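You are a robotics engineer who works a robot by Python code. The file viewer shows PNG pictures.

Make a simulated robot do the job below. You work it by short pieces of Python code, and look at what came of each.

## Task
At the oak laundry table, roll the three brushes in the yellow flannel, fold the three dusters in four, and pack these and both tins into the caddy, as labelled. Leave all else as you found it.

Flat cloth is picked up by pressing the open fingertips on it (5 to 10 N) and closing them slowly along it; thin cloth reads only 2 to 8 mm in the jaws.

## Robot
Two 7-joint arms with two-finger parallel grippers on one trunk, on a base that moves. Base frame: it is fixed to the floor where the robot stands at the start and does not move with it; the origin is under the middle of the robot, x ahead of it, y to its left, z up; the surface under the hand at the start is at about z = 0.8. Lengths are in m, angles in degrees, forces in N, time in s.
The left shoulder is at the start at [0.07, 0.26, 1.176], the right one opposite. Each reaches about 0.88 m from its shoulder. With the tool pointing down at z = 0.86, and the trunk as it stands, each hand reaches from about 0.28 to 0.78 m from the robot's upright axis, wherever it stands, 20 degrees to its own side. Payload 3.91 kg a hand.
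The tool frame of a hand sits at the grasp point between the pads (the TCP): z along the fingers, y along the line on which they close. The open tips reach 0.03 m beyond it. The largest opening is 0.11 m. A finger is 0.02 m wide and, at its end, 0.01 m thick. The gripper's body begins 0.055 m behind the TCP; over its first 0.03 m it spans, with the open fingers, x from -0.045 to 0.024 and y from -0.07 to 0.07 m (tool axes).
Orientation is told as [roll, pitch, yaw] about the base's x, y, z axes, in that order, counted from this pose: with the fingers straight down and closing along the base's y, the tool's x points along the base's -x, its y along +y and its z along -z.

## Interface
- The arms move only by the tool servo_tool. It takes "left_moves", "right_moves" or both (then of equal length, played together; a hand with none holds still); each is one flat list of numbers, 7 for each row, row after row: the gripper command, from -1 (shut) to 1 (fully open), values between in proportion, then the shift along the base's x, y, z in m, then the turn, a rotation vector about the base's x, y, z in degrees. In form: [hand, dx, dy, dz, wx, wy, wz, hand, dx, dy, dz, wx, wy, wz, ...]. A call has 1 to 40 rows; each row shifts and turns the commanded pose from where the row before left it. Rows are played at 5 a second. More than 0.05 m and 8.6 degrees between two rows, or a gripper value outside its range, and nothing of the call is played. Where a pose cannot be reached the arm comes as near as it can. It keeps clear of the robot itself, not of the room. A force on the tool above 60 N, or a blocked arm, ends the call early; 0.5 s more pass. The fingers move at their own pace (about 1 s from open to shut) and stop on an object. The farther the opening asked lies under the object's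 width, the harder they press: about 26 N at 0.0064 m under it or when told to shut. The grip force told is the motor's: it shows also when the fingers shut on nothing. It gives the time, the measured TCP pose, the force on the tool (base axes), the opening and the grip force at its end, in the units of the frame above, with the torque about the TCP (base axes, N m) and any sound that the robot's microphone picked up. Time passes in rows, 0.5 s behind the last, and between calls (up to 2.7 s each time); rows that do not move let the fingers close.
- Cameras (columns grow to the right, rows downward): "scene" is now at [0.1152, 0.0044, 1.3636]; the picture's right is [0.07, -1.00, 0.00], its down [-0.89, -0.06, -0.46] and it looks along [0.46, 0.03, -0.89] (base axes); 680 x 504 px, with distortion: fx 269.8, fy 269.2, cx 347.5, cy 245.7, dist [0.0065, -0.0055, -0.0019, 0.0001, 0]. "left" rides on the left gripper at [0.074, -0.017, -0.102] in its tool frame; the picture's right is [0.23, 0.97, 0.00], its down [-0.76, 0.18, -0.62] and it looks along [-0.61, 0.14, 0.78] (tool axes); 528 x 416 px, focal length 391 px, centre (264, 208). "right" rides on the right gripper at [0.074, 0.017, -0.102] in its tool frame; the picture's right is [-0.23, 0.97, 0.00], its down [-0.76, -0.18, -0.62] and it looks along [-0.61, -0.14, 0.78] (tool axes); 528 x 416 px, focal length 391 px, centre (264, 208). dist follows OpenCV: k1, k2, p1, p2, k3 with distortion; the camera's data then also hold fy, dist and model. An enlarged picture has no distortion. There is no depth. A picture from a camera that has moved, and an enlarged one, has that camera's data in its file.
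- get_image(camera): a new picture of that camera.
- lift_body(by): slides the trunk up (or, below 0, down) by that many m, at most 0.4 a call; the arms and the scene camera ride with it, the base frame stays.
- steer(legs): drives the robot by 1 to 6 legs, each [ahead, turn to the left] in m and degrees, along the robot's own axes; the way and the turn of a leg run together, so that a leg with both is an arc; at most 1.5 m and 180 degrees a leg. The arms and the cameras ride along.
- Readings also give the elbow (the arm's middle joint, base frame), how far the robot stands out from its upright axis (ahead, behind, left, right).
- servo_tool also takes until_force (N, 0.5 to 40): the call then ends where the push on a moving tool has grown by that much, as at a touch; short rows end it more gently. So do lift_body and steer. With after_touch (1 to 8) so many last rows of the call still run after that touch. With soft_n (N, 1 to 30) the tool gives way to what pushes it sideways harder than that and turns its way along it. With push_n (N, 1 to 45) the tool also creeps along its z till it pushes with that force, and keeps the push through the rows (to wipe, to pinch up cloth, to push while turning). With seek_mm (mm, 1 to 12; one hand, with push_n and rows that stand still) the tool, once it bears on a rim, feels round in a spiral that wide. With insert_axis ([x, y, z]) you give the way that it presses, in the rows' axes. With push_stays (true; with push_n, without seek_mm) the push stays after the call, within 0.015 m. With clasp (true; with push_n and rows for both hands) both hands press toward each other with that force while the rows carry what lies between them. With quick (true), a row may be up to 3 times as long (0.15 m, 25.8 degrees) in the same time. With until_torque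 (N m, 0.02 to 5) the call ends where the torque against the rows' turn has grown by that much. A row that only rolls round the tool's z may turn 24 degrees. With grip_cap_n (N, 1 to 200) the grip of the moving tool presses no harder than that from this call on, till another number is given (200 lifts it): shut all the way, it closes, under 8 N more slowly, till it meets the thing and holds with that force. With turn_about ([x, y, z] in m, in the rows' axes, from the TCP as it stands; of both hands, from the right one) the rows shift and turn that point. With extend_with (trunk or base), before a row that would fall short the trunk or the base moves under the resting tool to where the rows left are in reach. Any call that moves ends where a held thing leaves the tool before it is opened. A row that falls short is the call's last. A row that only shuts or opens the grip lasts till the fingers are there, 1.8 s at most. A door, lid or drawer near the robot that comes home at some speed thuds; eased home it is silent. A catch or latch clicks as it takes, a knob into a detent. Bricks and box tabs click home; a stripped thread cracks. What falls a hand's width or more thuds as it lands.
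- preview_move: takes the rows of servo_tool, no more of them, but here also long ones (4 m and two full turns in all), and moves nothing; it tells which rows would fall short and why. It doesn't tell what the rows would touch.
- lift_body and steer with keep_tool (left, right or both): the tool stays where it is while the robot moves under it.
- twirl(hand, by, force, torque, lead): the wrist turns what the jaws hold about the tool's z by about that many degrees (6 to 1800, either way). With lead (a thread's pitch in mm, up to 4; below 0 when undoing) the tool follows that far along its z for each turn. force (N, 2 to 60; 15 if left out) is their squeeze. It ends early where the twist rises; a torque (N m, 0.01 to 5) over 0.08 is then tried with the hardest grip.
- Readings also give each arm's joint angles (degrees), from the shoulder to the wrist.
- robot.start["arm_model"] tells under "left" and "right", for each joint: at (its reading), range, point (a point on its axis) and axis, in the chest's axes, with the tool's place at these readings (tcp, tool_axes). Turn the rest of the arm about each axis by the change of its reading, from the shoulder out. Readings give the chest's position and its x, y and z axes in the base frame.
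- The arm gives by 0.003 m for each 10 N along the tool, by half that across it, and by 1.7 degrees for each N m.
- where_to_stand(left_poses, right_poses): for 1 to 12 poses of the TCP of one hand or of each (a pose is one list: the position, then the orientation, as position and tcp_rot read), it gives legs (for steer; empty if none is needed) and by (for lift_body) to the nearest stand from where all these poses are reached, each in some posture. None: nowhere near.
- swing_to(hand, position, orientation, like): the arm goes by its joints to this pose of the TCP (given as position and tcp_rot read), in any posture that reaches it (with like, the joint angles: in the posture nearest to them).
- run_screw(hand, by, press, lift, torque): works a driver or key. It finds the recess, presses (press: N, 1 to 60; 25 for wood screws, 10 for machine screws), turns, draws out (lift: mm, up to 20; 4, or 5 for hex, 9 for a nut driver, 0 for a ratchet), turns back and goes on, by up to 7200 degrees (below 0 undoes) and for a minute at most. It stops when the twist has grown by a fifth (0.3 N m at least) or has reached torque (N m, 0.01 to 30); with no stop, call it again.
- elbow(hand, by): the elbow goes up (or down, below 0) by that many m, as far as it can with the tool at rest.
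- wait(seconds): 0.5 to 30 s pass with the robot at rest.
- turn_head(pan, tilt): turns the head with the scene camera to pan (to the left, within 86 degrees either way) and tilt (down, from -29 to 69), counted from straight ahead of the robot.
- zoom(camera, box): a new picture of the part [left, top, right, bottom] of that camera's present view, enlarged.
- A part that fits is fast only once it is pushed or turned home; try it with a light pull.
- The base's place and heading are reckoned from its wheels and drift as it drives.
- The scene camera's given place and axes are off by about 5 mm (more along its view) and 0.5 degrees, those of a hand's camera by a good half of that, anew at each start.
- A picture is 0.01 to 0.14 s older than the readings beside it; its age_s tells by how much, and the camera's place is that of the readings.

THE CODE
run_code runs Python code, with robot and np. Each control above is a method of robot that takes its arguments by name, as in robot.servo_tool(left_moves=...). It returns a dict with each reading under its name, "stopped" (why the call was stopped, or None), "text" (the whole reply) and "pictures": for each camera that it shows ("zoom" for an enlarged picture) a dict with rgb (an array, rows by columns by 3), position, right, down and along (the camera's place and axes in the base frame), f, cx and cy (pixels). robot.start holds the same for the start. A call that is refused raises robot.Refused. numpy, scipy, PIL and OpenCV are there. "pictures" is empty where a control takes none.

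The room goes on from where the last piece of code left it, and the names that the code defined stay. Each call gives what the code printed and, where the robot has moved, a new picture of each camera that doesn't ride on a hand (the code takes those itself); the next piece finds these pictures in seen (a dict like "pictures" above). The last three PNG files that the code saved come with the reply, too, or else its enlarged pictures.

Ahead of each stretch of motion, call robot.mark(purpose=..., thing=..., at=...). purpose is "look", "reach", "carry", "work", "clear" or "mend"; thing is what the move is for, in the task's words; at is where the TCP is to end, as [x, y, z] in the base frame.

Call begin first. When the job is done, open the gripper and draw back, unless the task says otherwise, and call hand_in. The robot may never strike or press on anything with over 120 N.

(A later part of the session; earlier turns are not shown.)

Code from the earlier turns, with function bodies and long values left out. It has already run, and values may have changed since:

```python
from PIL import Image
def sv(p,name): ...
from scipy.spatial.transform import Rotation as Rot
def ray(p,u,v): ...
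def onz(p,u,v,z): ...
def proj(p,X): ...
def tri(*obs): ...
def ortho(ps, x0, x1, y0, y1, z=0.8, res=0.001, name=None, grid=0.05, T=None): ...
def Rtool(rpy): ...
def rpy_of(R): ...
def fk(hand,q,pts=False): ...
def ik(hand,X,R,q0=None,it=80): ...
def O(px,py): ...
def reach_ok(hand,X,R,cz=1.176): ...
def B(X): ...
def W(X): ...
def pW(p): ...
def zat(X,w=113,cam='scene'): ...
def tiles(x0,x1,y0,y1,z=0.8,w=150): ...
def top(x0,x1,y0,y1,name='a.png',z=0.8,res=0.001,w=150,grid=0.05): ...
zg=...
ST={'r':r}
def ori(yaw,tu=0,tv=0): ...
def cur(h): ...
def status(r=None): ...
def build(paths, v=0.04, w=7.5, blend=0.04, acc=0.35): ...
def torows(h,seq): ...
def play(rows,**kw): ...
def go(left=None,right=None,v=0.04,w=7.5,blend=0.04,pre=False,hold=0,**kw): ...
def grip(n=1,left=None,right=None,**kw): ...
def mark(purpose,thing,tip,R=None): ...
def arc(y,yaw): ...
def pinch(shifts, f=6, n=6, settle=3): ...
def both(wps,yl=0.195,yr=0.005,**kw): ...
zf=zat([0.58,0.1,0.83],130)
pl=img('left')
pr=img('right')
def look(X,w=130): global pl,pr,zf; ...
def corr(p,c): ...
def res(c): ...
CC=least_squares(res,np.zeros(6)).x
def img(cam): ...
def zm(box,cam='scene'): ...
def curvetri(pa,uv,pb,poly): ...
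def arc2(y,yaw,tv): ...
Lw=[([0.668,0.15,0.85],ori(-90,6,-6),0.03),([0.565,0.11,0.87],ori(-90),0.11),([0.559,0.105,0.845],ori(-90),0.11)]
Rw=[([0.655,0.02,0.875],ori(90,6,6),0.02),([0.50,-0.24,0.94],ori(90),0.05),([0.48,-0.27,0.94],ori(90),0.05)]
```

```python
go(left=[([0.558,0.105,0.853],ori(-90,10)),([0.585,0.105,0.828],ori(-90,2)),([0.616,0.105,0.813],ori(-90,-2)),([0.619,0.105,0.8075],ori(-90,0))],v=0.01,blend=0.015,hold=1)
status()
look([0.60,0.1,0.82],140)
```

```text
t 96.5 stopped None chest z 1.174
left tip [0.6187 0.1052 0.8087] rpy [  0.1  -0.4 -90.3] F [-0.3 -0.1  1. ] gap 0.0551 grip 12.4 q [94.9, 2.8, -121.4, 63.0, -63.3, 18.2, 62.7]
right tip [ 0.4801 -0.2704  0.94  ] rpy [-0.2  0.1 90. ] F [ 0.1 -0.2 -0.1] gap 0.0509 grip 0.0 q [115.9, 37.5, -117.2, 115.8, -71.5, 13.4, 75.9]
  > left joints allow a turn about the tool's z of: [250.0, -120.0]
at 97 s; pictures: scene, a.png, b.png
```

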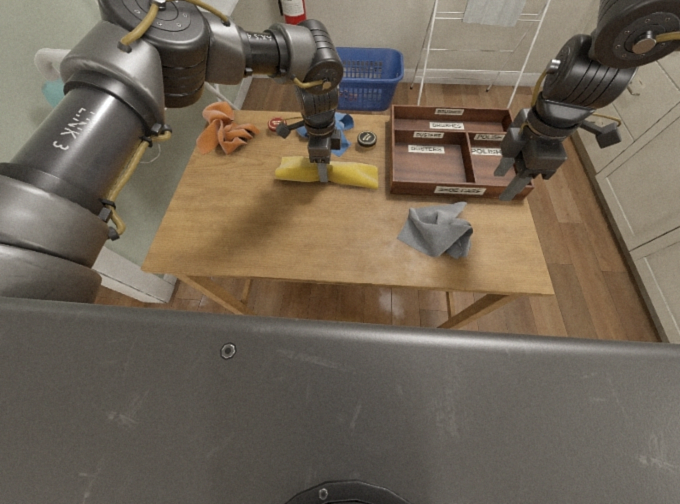

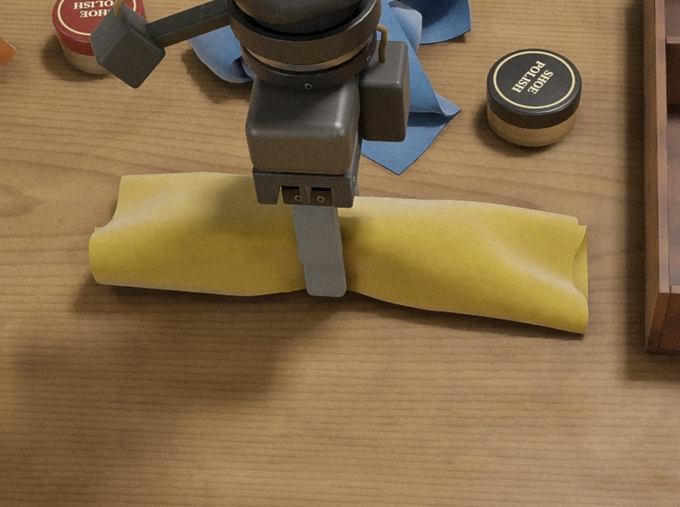

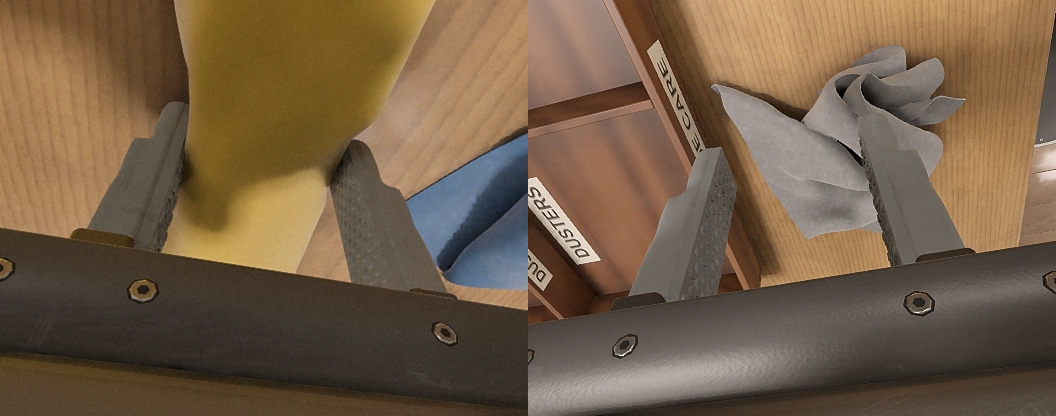

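```python
zg1=zat([0.46,-0.17,0.81],95);sv(zg1,'a.png')
zg2=zm([165,25,455,253],'right');sv(zg2,'b.png')
Image.fromarray(zg2['rgb']).resize((1056,832),Image.LANCZOS).save('b.png')
Image.fromarray(zg1['rgb']).resize((1360,1014),Image.LANCZOS).save('a.png')
sv(zg,'c.png')
```

```text
at 97 s; pictures: b.png, a.png, c.png
```

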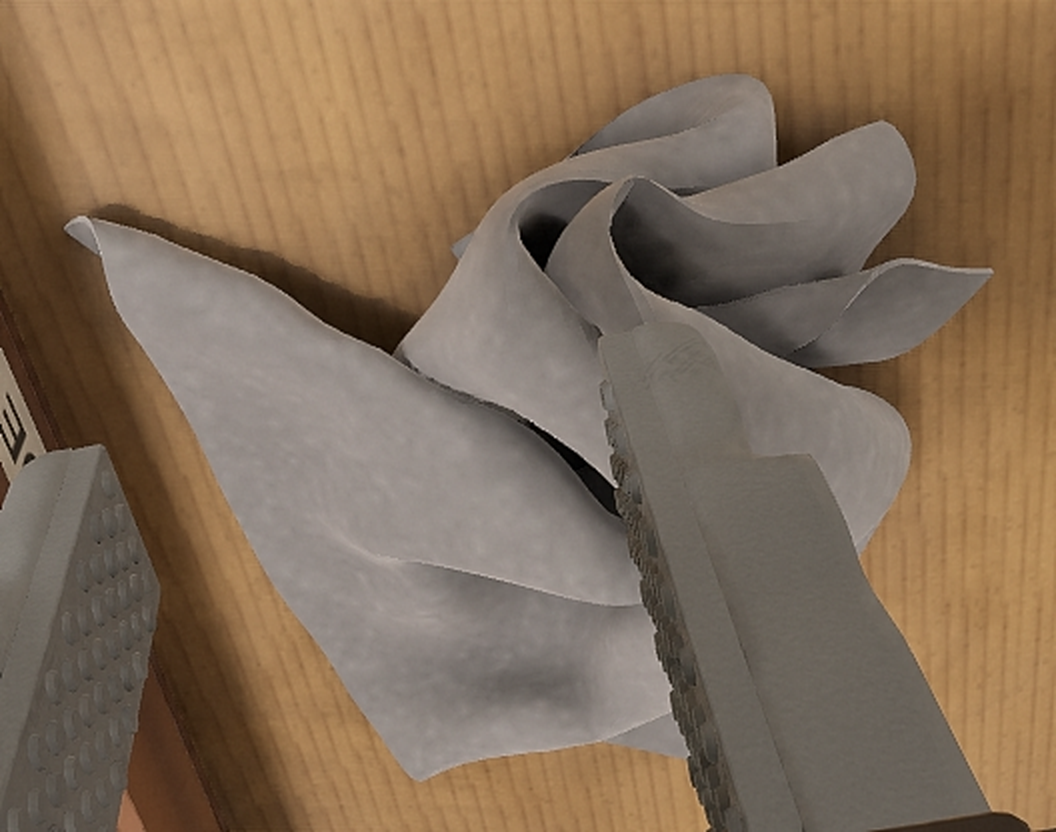

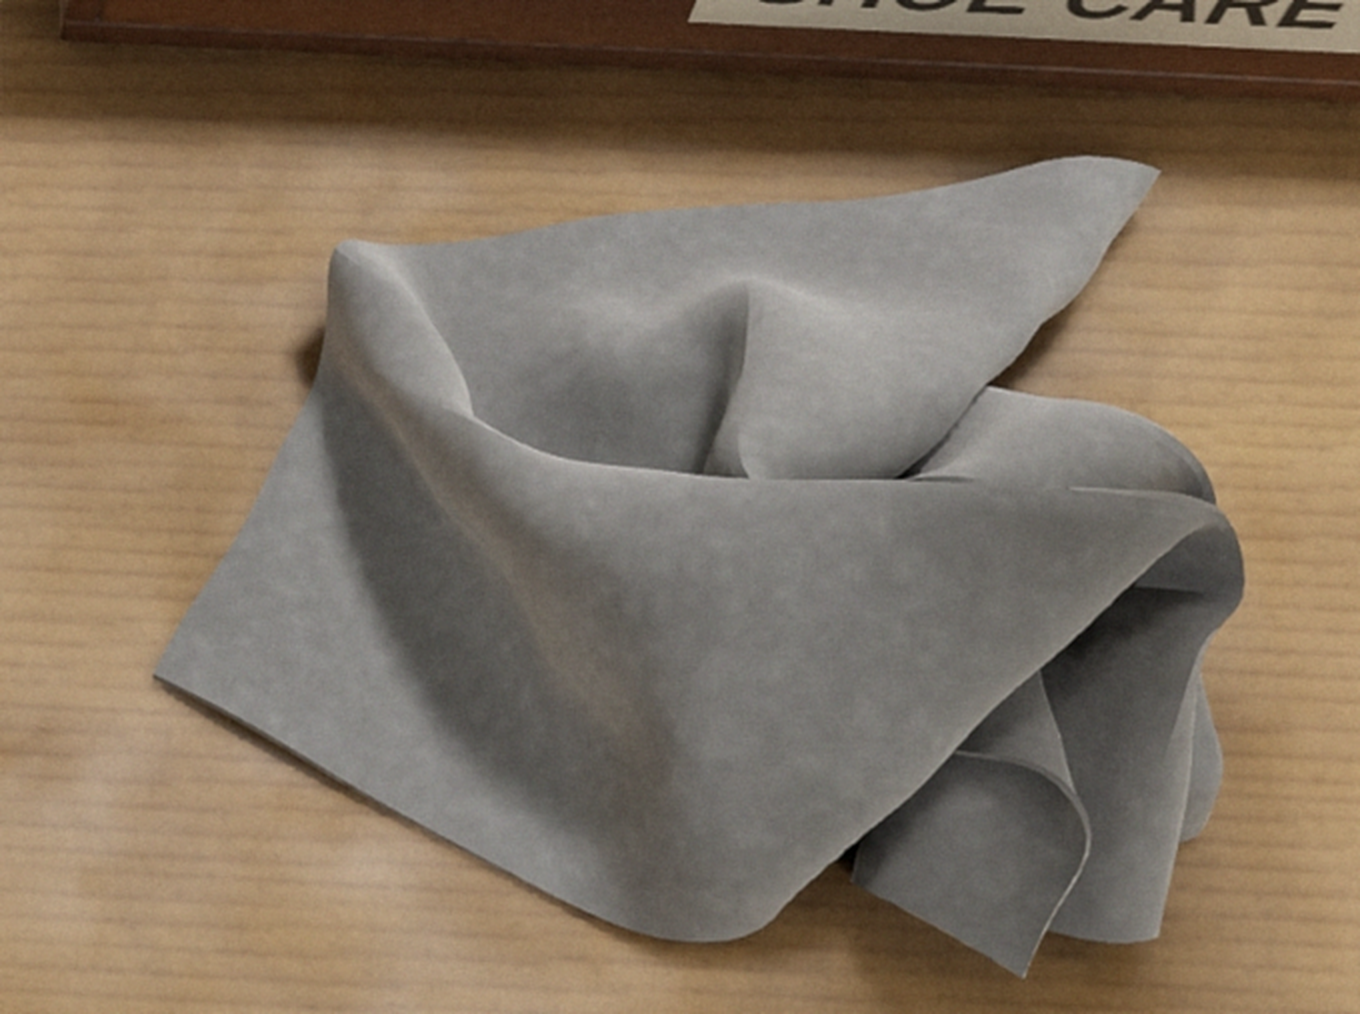

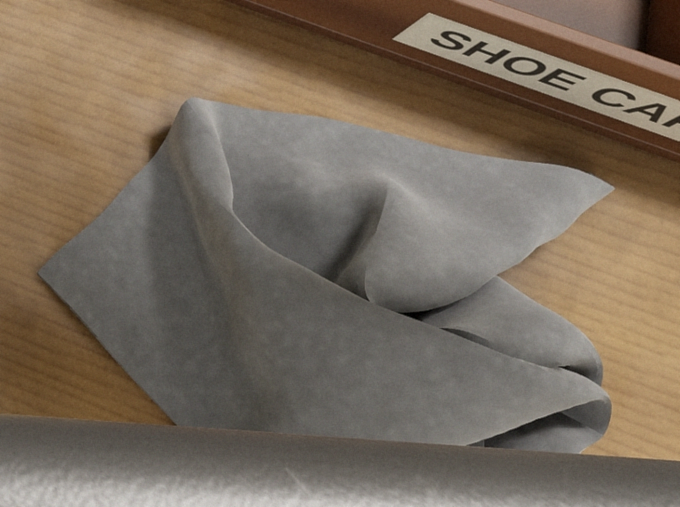

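```python
zgc=corr(zg,CC)
Bc=tri((zg1,580,86),(zg2,32,115));print('B',Bc)
Bs=tri((zg1,545,79),(zg2,44,109));print('B shoulder',Bs)
Pk=tri((zg1,171,121),(zg2,210,390));print('peak',Pk)
Cc=tri((zg1,512,488),(zg2,496,135));print('C',Cc)
print('D?',tri((zg1,580,468),(zg2,442,61)))
Ac=onz(zg1,77.5,339,0.803);print('A',Ac,tri((zg1,77.5,339),(zgc,39,272)))
print(np.linalg.norm(Ac-Pk[0]),np.linalg.norm(Pk[0]-Bc[0]))
e1=onz(zg1,350,470,0.803);e2=tri((zg1,605,255),(zg2,318,89));print(e1,e2,np.linalg.norm(e1-Ac),np.linalg.norm(e1-e2[0]))
ortho(zg1,0.36,0.58,-0.30,-0.05,z=0.804,res=0.0003,name='a.png',grid=0.02);
ortho(zg2,0.36,0.58,-0.30,-0.05,z=0.808,res=0.0003,name='b.png',grid=0.02);
```

```text
B (array([ 0.5385, -0.2577,  0.8088]), [0.003, 0.003])
B shoulder (array([ 0.5415, -0.252 ,  0.7993]), [0.0031, 0.0031])
peak (array([ 0.5017, -0.1123,  0.8213]), [0.0, 0.0])
C (array([ 0.3724, -0.213 ,  0.8184]), [0.0001, 0.0001])
D? (array([ 0.3878, -0.2404,  0.8049]), [0.0004, 0.0004])
A [ 0.425  -0.0825  0.803 ] (array([ 0.4279, -0.0834,  0.7979]), [0.0001, 0.0001])
0.0843562126412603 0.150436227776102
[ 0.3829 -0.1685  0.803 ] (array([ 0.4418, -0.2478,  0.8371]), [0.0065, 0.0065]) 0.09575424294248332 0.10447007329310784
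at 97 s; pictures: a.png, b.png
```

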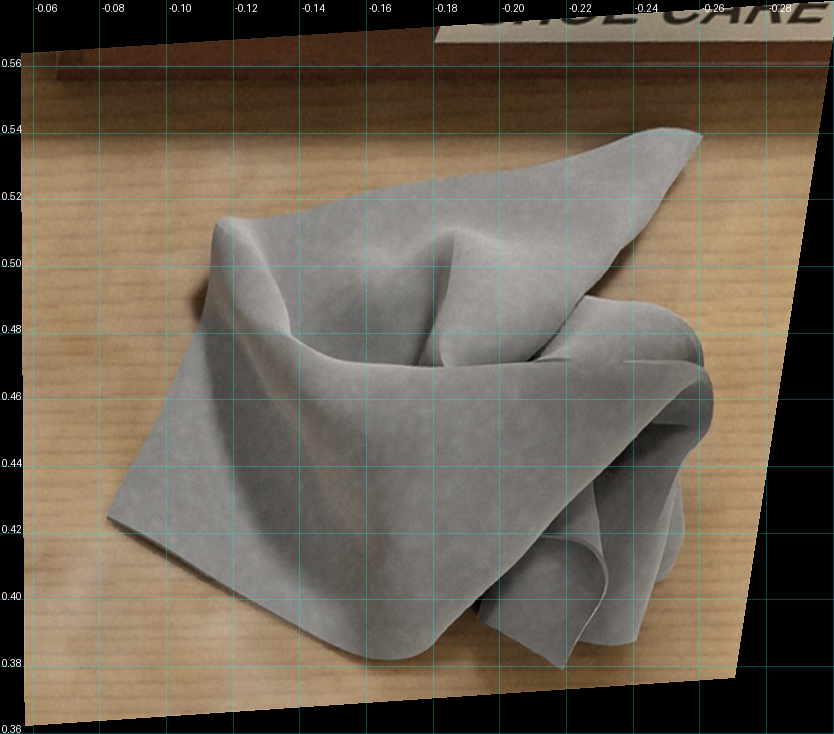

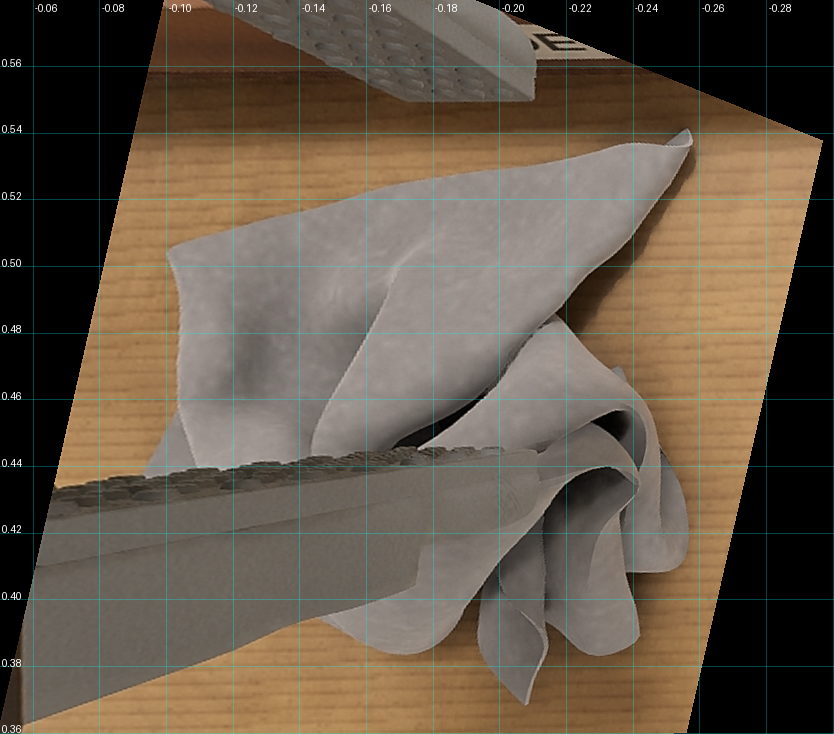

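```python
dg=np.array([0.31,-0.951,0]);Ag=np.array([0.4255,-0.082,0.8])
c=Ag+dg*0.023
Lw=[([0.619,0.105,0.87],ori(-90),0.088),([0.53,0.18,0.93],ori(-90,0,-25),0.07),([0.45,0.20,0.95],ori(-90,0,-55),0.06)]
Rw=[([0.465,-0.22,0.925],ori(70),0.045),([c[0],c[1]-0.01,0.88],ori(22),0.036),([c[0],c[1],0.825],ori(18),0.034)]
go(left=Lw,right=Rw,pre=True)
for tv,z in((0,1.2),(30,1.2),(50,1.2)):
    go(right=Rw+[([c[0],c[1],0.8],),([0.44,-0.08,1.0],ori(50,0,tv/2)),([0.45,-0.04,z],ori(90,0,tv))],pre=True)
```

```text
14 rows: every row is in reach
22 rows: every row is in reach
23 rows: every row is in reach
24 rows: every row is in reach
at 97 s; pictures: scene
```

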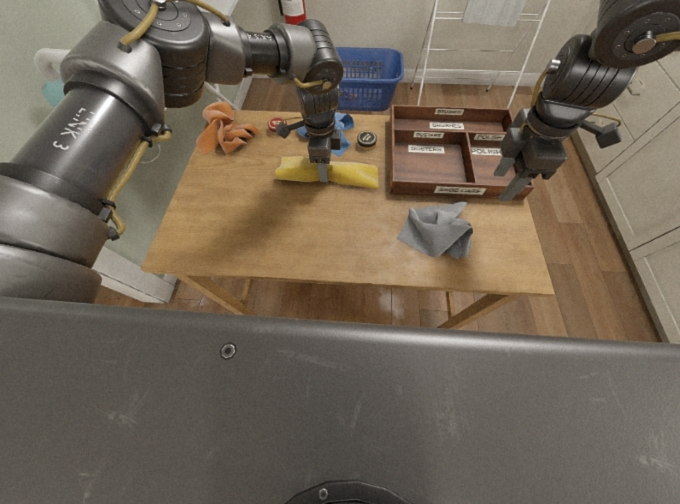

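```python
mark('clear','yellow flannel with the brushes',[0.619,0.105,0.87])
grip(3,left=0.085,grip_cap_n=200)
mark('reach','grey duster',[c[0],c[1],0.802])
go(left=Lw,right=Rw)
status()
look([0.56,0.05,0.82],200)
ortho(pr,0.36,0.50,-0.18,-0.03,z=0.802,res=0.0003,name='c.png',grid=0.02);
```

```text
t 101.4 stopped None chest z 1.1751
left tip [0.4505 0.2012 0.9508] rpy [ -0.4 -54.6 -89.5] F [-1.1  1.4 -3.4] gap 0.0606 grip 0.0 q [91.6, 64.6, -102.2, 117.3, -34.0, 27.3, 62.3]
right tip [ 0.4322 -0.1042  0.8249] rpy [-0.4  0.  18. ] F [ 0.1 -0.1  0. ] gap 0.0329 grip 0.0 q [97.6, 13.3, -113.2, 114.9, -67.9, -2.2, 171.9]
  > left joints allow a turn about the tool's z of: [230.0, -110.0]
  > right joints allow a turn about the tool's z of: [0.0, -350.0]
at 101 s; pictures: scene, a.png, b.png, c.png
```

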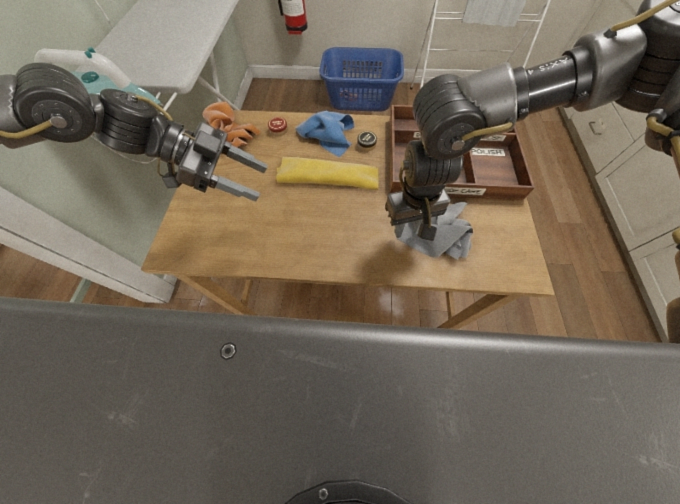

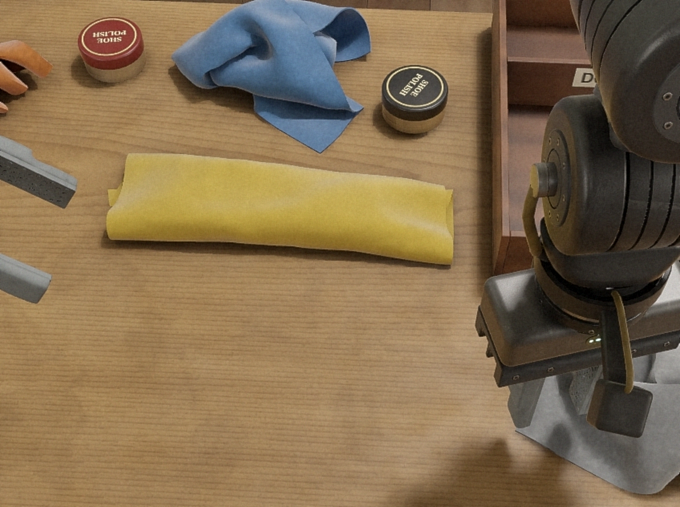

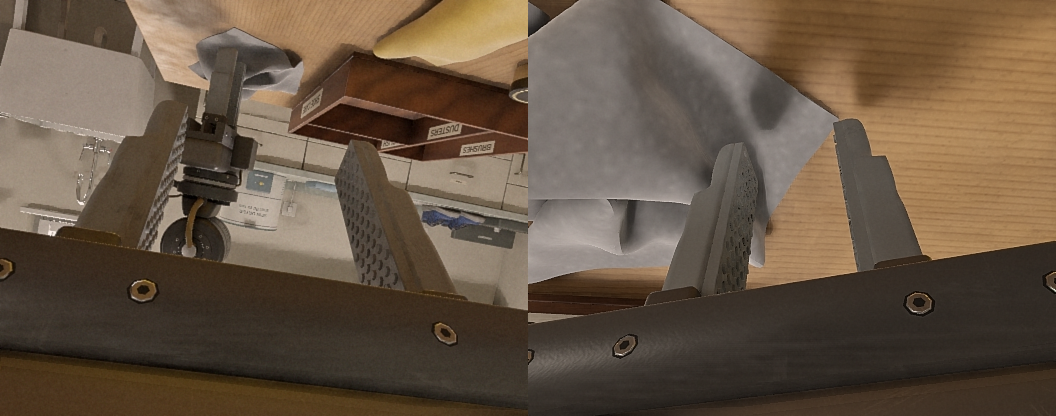

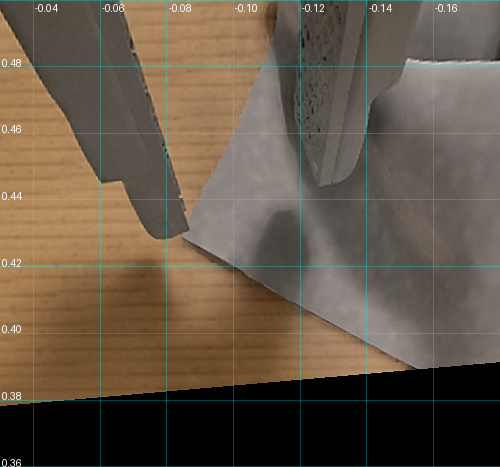

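```python
go(right=[([0.435,-0.1065,0.803],ori(19),0.034,0.015)])
mark('work','grey duster',[0.435,-0.1065,0.801])
pinch({'right':dg*0.004},n=5,settle=2)
status()
pr=img('right');sv(pr,'a.png')
```

```text
t 105.4 stopped None chest z 1.1751
left tip [0.4496 0.2012 0.9508] rpy [ -0.4 -54.6 -89.6] F [-0.9  1.7 -3.2] gap 0.0606 grip 0.1 q [91.6, 64.7, -102.2, 117.4, -34.0, 27.2, 62.3]
right tip [ 0.4363 -0.1092  0.8012] rpy [ 0.1 -0.1 18.8] F [-0.9  0.8  8.5] gap 0.0027 grip 21.3 q [94.6, 14.2, -114.5, 112.6, -66.5, -4.7, 167.9]
  > right joints allow a turn about the tool's z of: [0.0, -340.0]
at 105 s; pictures: scene, a.png
```

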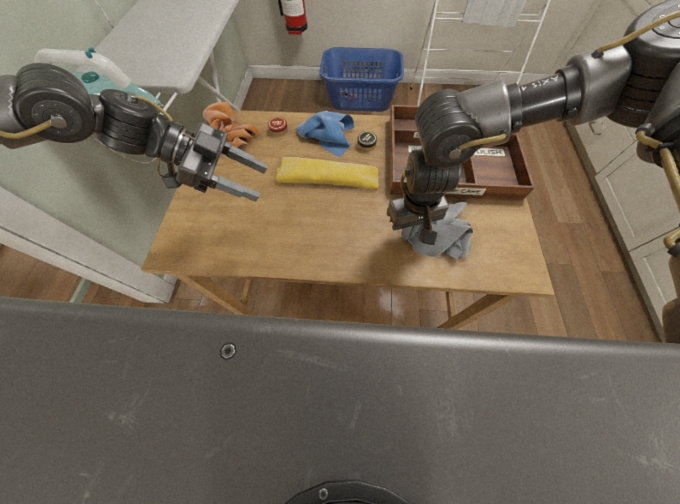

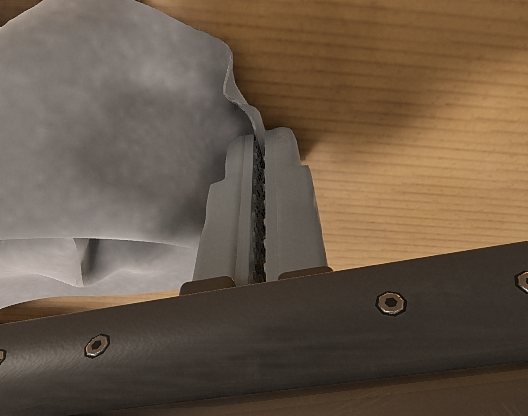

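```python
mark('work','grey duster',[0.45,-0.04,1.21],ori(90,0,30))
go(right=[([0.437,-0.115,0.90],ori(26),0),([0.44,-0.10,1.08],ori(65,0,15)),([0.45,-0.04,1.21],ori(90,0,30))],v=0.035,blend=0.08,hold=2)
status()
def hang(X=[0.45,-0.04,1.0],w=260,cam='left',box=None):
    global zf,ph
    zf=zat(X,w);Image.fromarray(zf['rgb']).resize((1360,1014),Image.LANCZOS).save('a.png')
    ph=img(cam) if box is None else zm(box,cam);Image.fromarray(ph['rgb']).resize((1056,832),Image.LANCZOS).save('b.png')
hang()
```

```text
t 108.9 stopped None chest z 1.1753
left tip [0.45   0.2011 0.9506] rpy [ -0.4 -54.5 -89.5] F [-1.3  1.5 -3.4] gap 0.0606 grip 0.1 q [91.6, 64.7, -102.2, 117.4, -34.0, 27.2, 62.3]
right tip [ 0.4497 -0.0412  1.2077] rpy [  0.1 -29.9  90.2] F [ 0.   0.  -0.2] gap 0.0027 grip 20.7 q [129.4, 27.9, -90.3, 105.8, -60.6, 39.9, 99.6]
  > right joints allow a turn about the tool's z of: [70.0, -290.0]
at 112 s; pictures: scene, a.png, b.png
```

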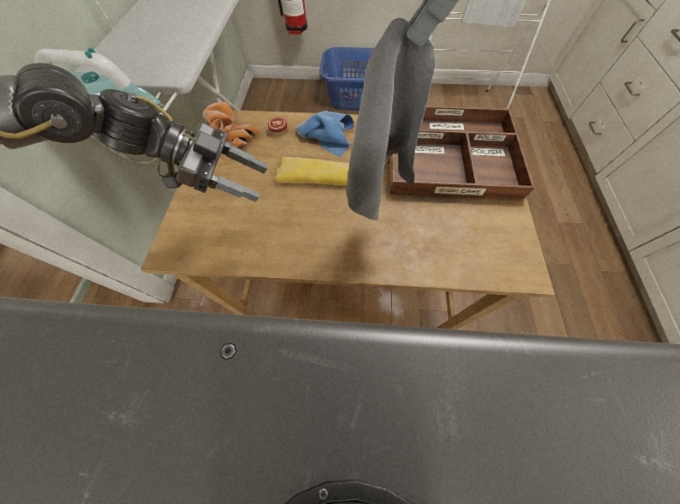

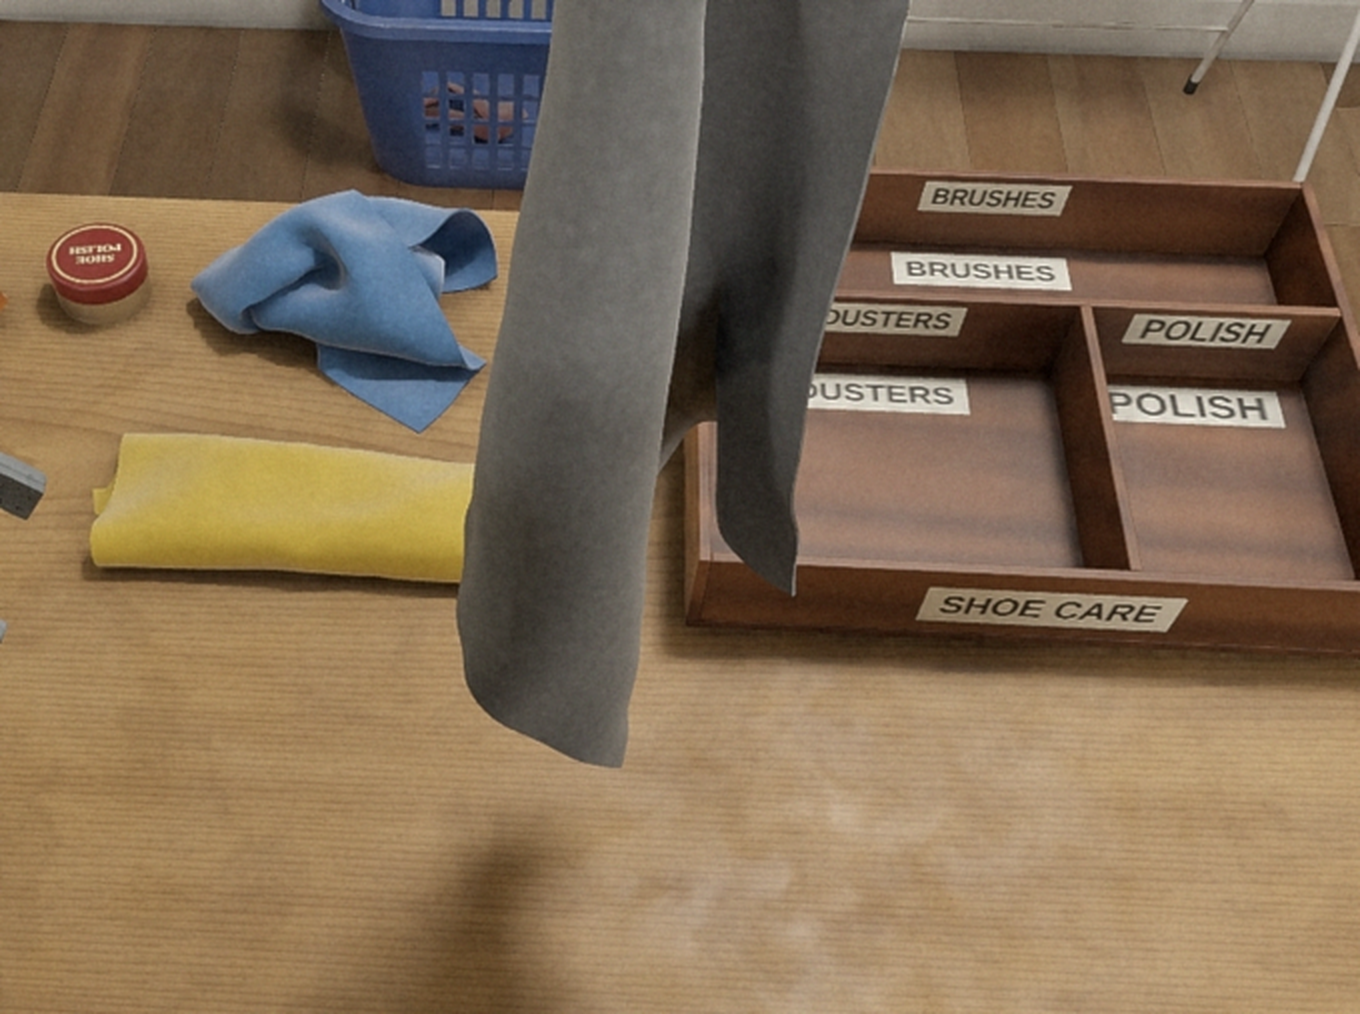

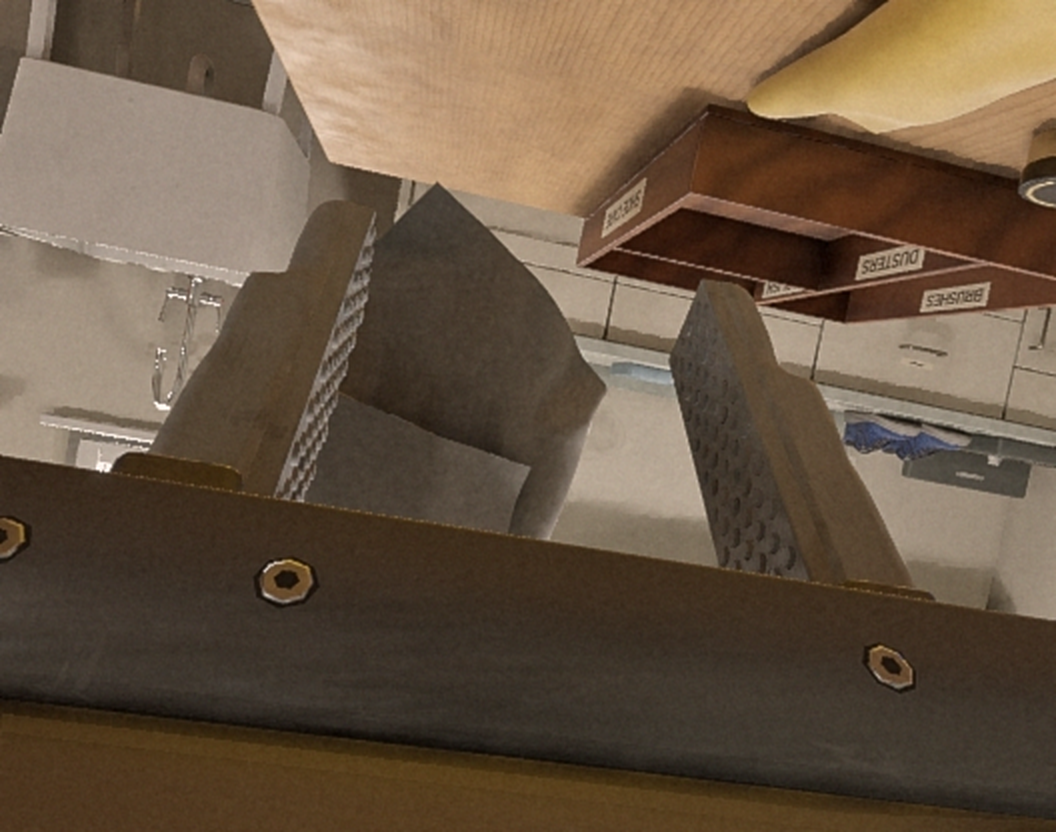

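```python
zf=zm([240,0,550,230]);Image.fromarray(zf['rgb']).resize((1360,1014),Image.LANCZOS).save('a.png')
ph=zm([120,60,380,265+15],'left');Image.fromarray(ph['rgb'][::-1,::-1]).resize((1056,832),Image.LANCZOS).save('b.png');print(ph['rgb'].shape,zf['rgb'].shape)
pr=img('right');sv(pr,'c.png')
print(ph['position'])
```

```text
(416, 528, 3) (507, 680, 3)
[0.4336 0.3502 0.9675]
at 113 s; pictures: a.png, b.png, c.png
```

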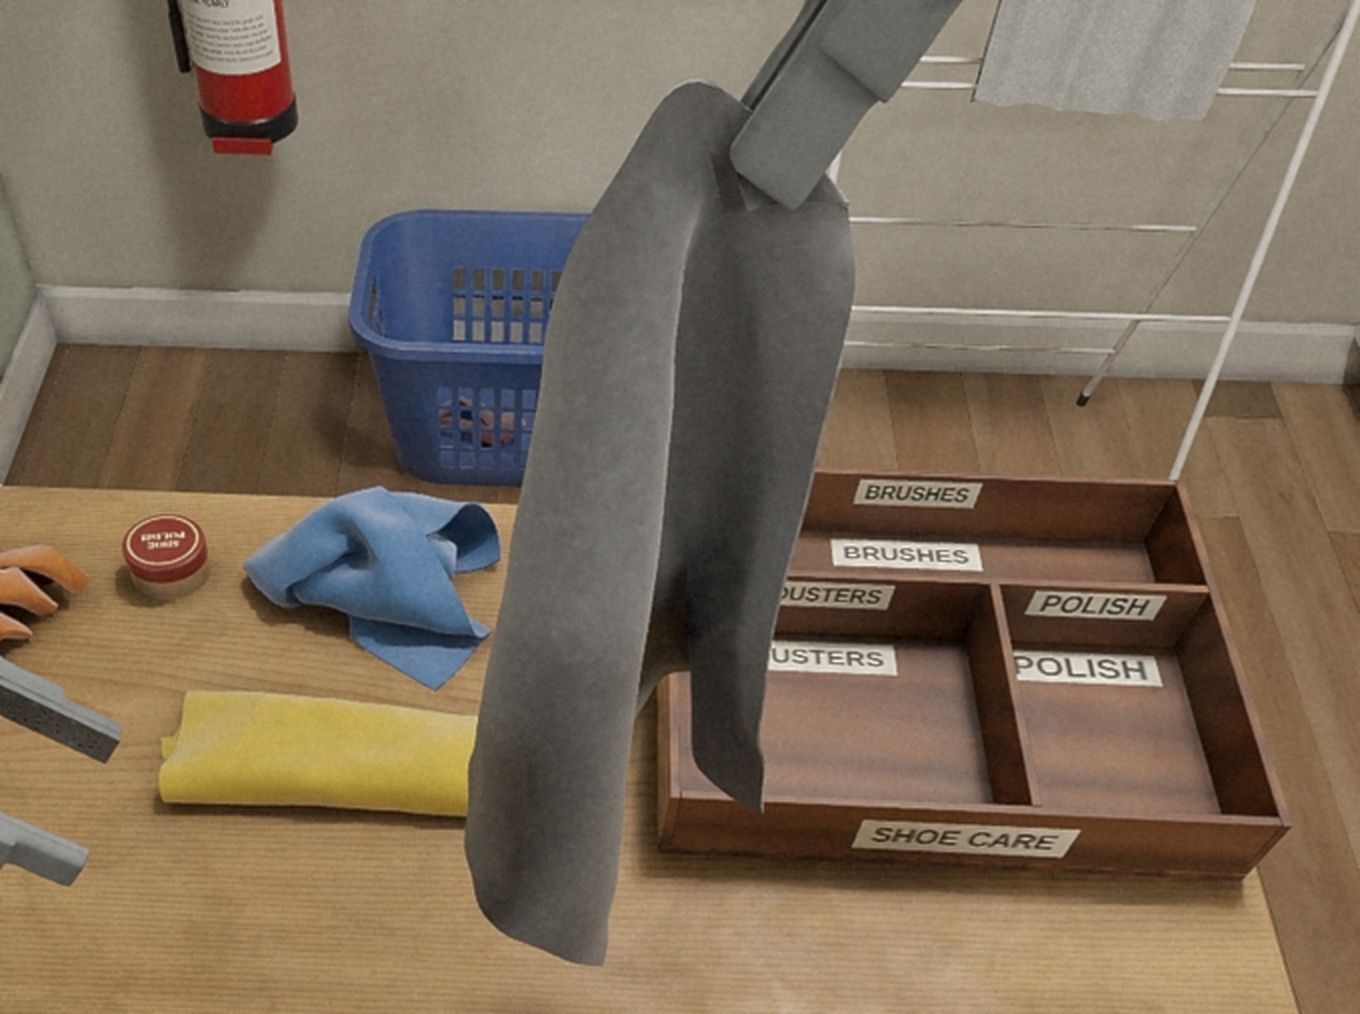

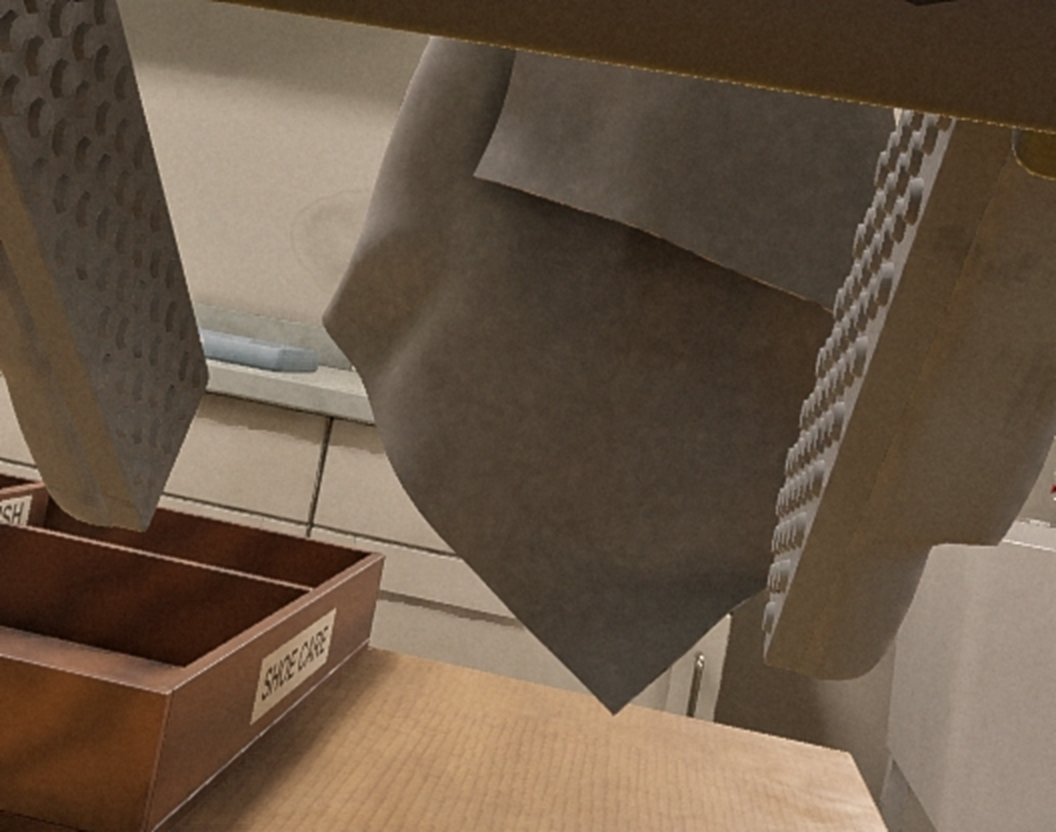

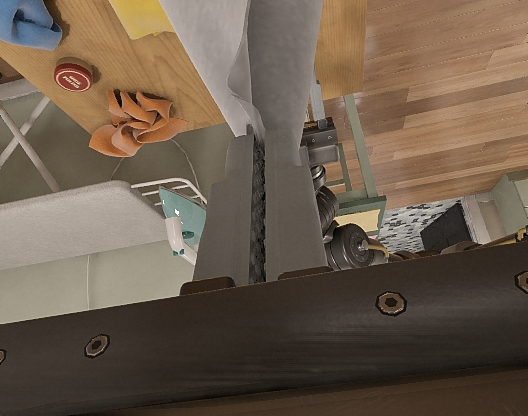

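```python
o,d=ray(ph,290.5,327);print('E if y=-0.01',o+d*(-0.01-o[1])/d[1])
o,d=ray(ph,528-613/2,416-714/2);print('low if y=-0.04',o+d*(-0.04-o[1])/d[1])
Rz=lambda a:Rot.from_euler('z',a,degrees=True).as_matrix()
Rw=[([0.45,-0.03,1.21],Rz(80)@ori(90,0,15),0)]
go(right=Rw,pre=True)
mark('work','grey duster',[0.45,-0.03,1.21],Rw[0][1])
go(right=Rw,w=7,hold=2)
status()
```

```text
E if y=-0.01 [ 0.4908 -0.01    1.0053]
low if y=-0.04 [ 0.4334 -0.04    0.8777]
12 rows: every row is in reach
t 116.7 stopped None chest z 1.1753
left tip [0.4501 0.2007 0.9506] rpy [ -0.5 -54.5 -89.5] F [-1.2  1.5 -3.3] gap 0.0606 grip 0.1 q [91.6, 64.7, -102.2, 117.4, -34.0, 27.2, 62.3]
right tip [ 0.4509 -0.0304  1.2103] rpy [  0.  -15.  169.8] F [-0.5 -0.2 -0.7] gap 0.0027 grip 20.9 q [148.0, -3.8, -129.7, 80.4, -55.0, 78.9, 4.7]
  > right joints allow a turn about the tool's z of: [190.0, -210.0]
at 117 s; pictures: scene
```

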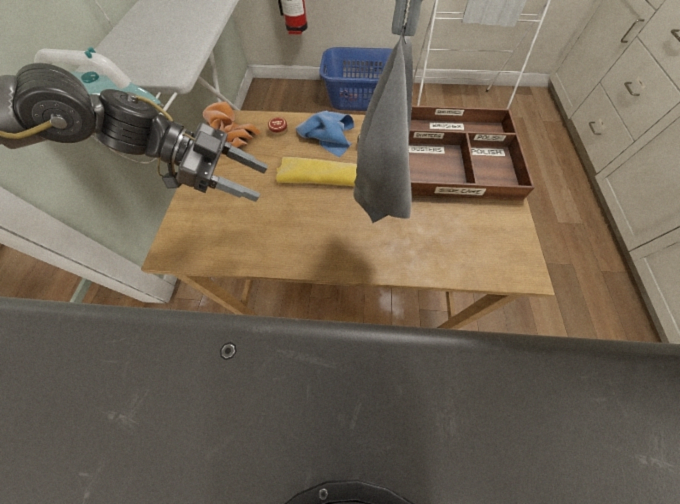

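```python
def hang(X=[0.45,-0.02,0.95],w=200,cam='left',box=[120,60,400,280]):
    global zf,ph
    zf=zat(X,w);Image.fromarray(zf['rgb']).resize((1360,1014),Image.LANCZOS).save('a.png')
    ph=zm(box,cam);Image.fromarray(ph['rgb']).resize((1056,832),Image.LANCZOS).save('b.png')
hang()
```

```text
at 120 s; pictures: a.png, b.png
```

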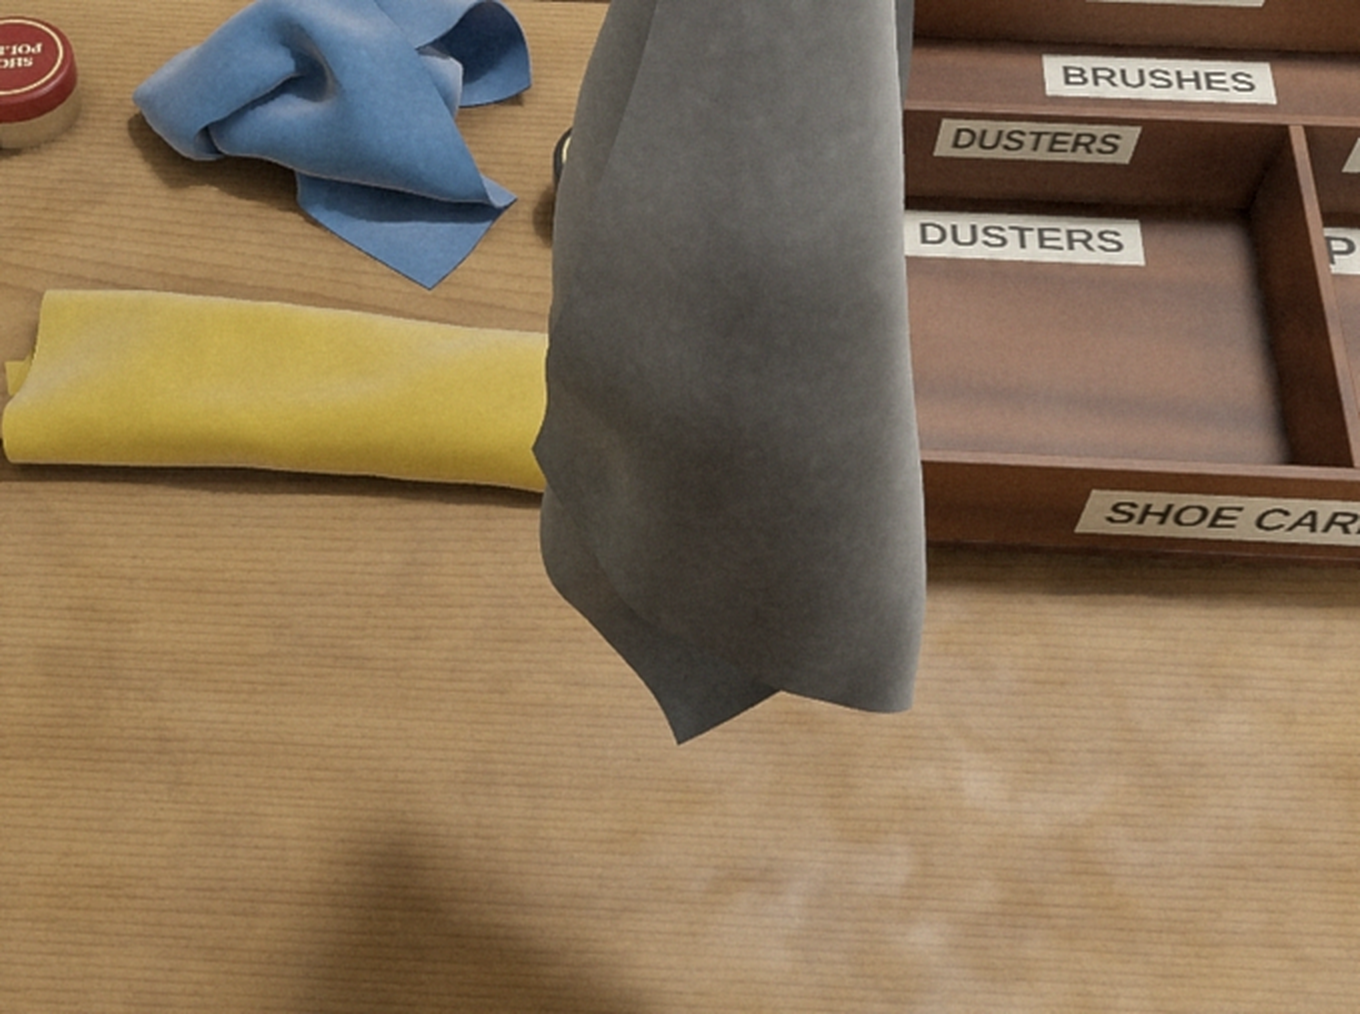

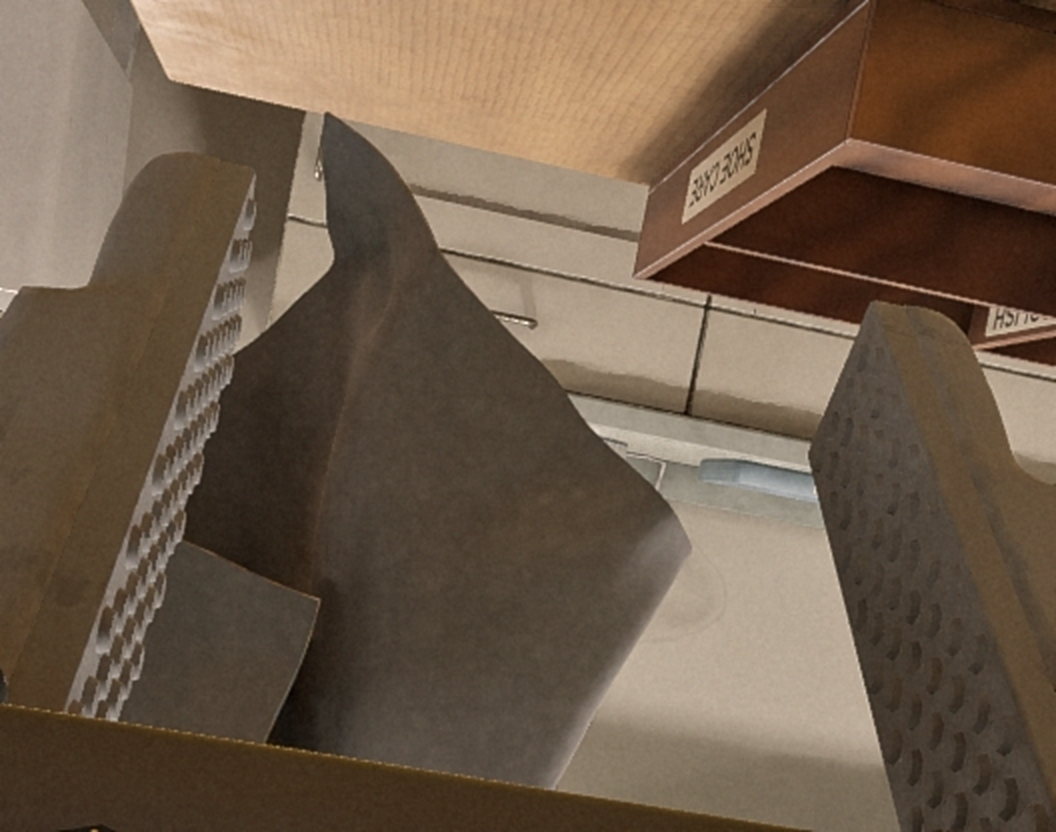

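```python
h2=lambda *a:[x/2 for x in a]
E=tri((zf,*h2(532,450)),(ph,*h2(320,599)));print('E',E)
Lo=tri((zf,*h2(679,744)),(ph,*h2(327,112)));print('low',Lo)
bot=[h2(532,450),h2(565,505),h2(600,575),h2(640,620),h2(700,660),h2(780,690),h2(910,712)]
for uv in[(260,575),(190,543)]:print('bot',curvetri(ph,h2(*uv),zf,bot))
upe=[h2(532,450),h2(547,420),h2(552,340),h2(575,270),h2(620,120),h2(660,0)]
for uv in[(300,665),(272,740)]:print('up',curvetri(ph,h2(*uv),zf,upe))
print(np.linalg.norm(E[0]-cur('right')[0]),np.linalg.norm(Lo[0]-cur('right')[0]))
o,d=ray(ph,*h2(690,548));print(o+d*(-0.03-o[1])/d[1])
```

```text
E (array([0.4316, 0.0207, 0.9964]), [0.0036, 0.0036])
low (array([ 0.4135, -0.0272,  0.8828]), [0.0007, 0.0007])
bot (array([0.4203, 0.0168, 0.9963]), np.float64(0.0001))
bot (array([0.4031, 0.0067, 0.9927]), np.float64(0.0002))
up (array([0.4326, 0.0167, 1.0146]), np.float64(0.0002))
up (array([0.4296, 0.0163, 1.0325]), np.float64(0.0))
0.22078411921714453 0.32965813124767906
[ 0.5272 -0.03    0.973 ]
at 120 s; pictures: none, as the robot has not moved
```

```python
def oriz(z,y):
    z=np.array(z,float);z/=np.linalg.norm(z);y=np.array(y,float);y-=z*(y@z);y/=np.linalg.norm(y)
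    return np.array([np.cross(y,z),y,z]).T
RL=oriz([-0.34,-0.94,-0.18],[1,-0.34,0]);Q=np.array([0.412,0.009,1.004])
Lw=[(Q-RL[:,2]*0.11+[0,0,-0.01],RL,0.055),(Q-RL[:,2]*0.055,RL,0.055)]
go(left=Lw+[(Q,)],pre=True)
mark('reach','grey duster',Q,RL)
go(left=Lw,v=0.03,hold=1)
status()
hang(box=[100,0,440,268])
```

```text
8 rows: every row is in reach
t 122.0 stopped None chest z 1.1745
left tip [0.4298 0.0604 1.0142] rpy [  -0.4  -80.  -109.7] F [-0.   1.8 -3.9] gap 0.0545 grip 0.1 q [80.5, 47.1, -94.7, 109.0, -15.8, 44.5, 65.3]
right tip [ 0.4503 -0.0297  1.21  ] rpy [  0.1 -15.  169.8] F [-0.3 -0.3 -0.7] gap 0.0027 grip 20.6 q [148.1, -3.8, -129.6, 80.5, -55.1, 78.9, 4.8]
  > left joints allow a turn about the tool's z of: [250.0, -110.0]
at 122 s; pictures: scene, a.png, b.png
```

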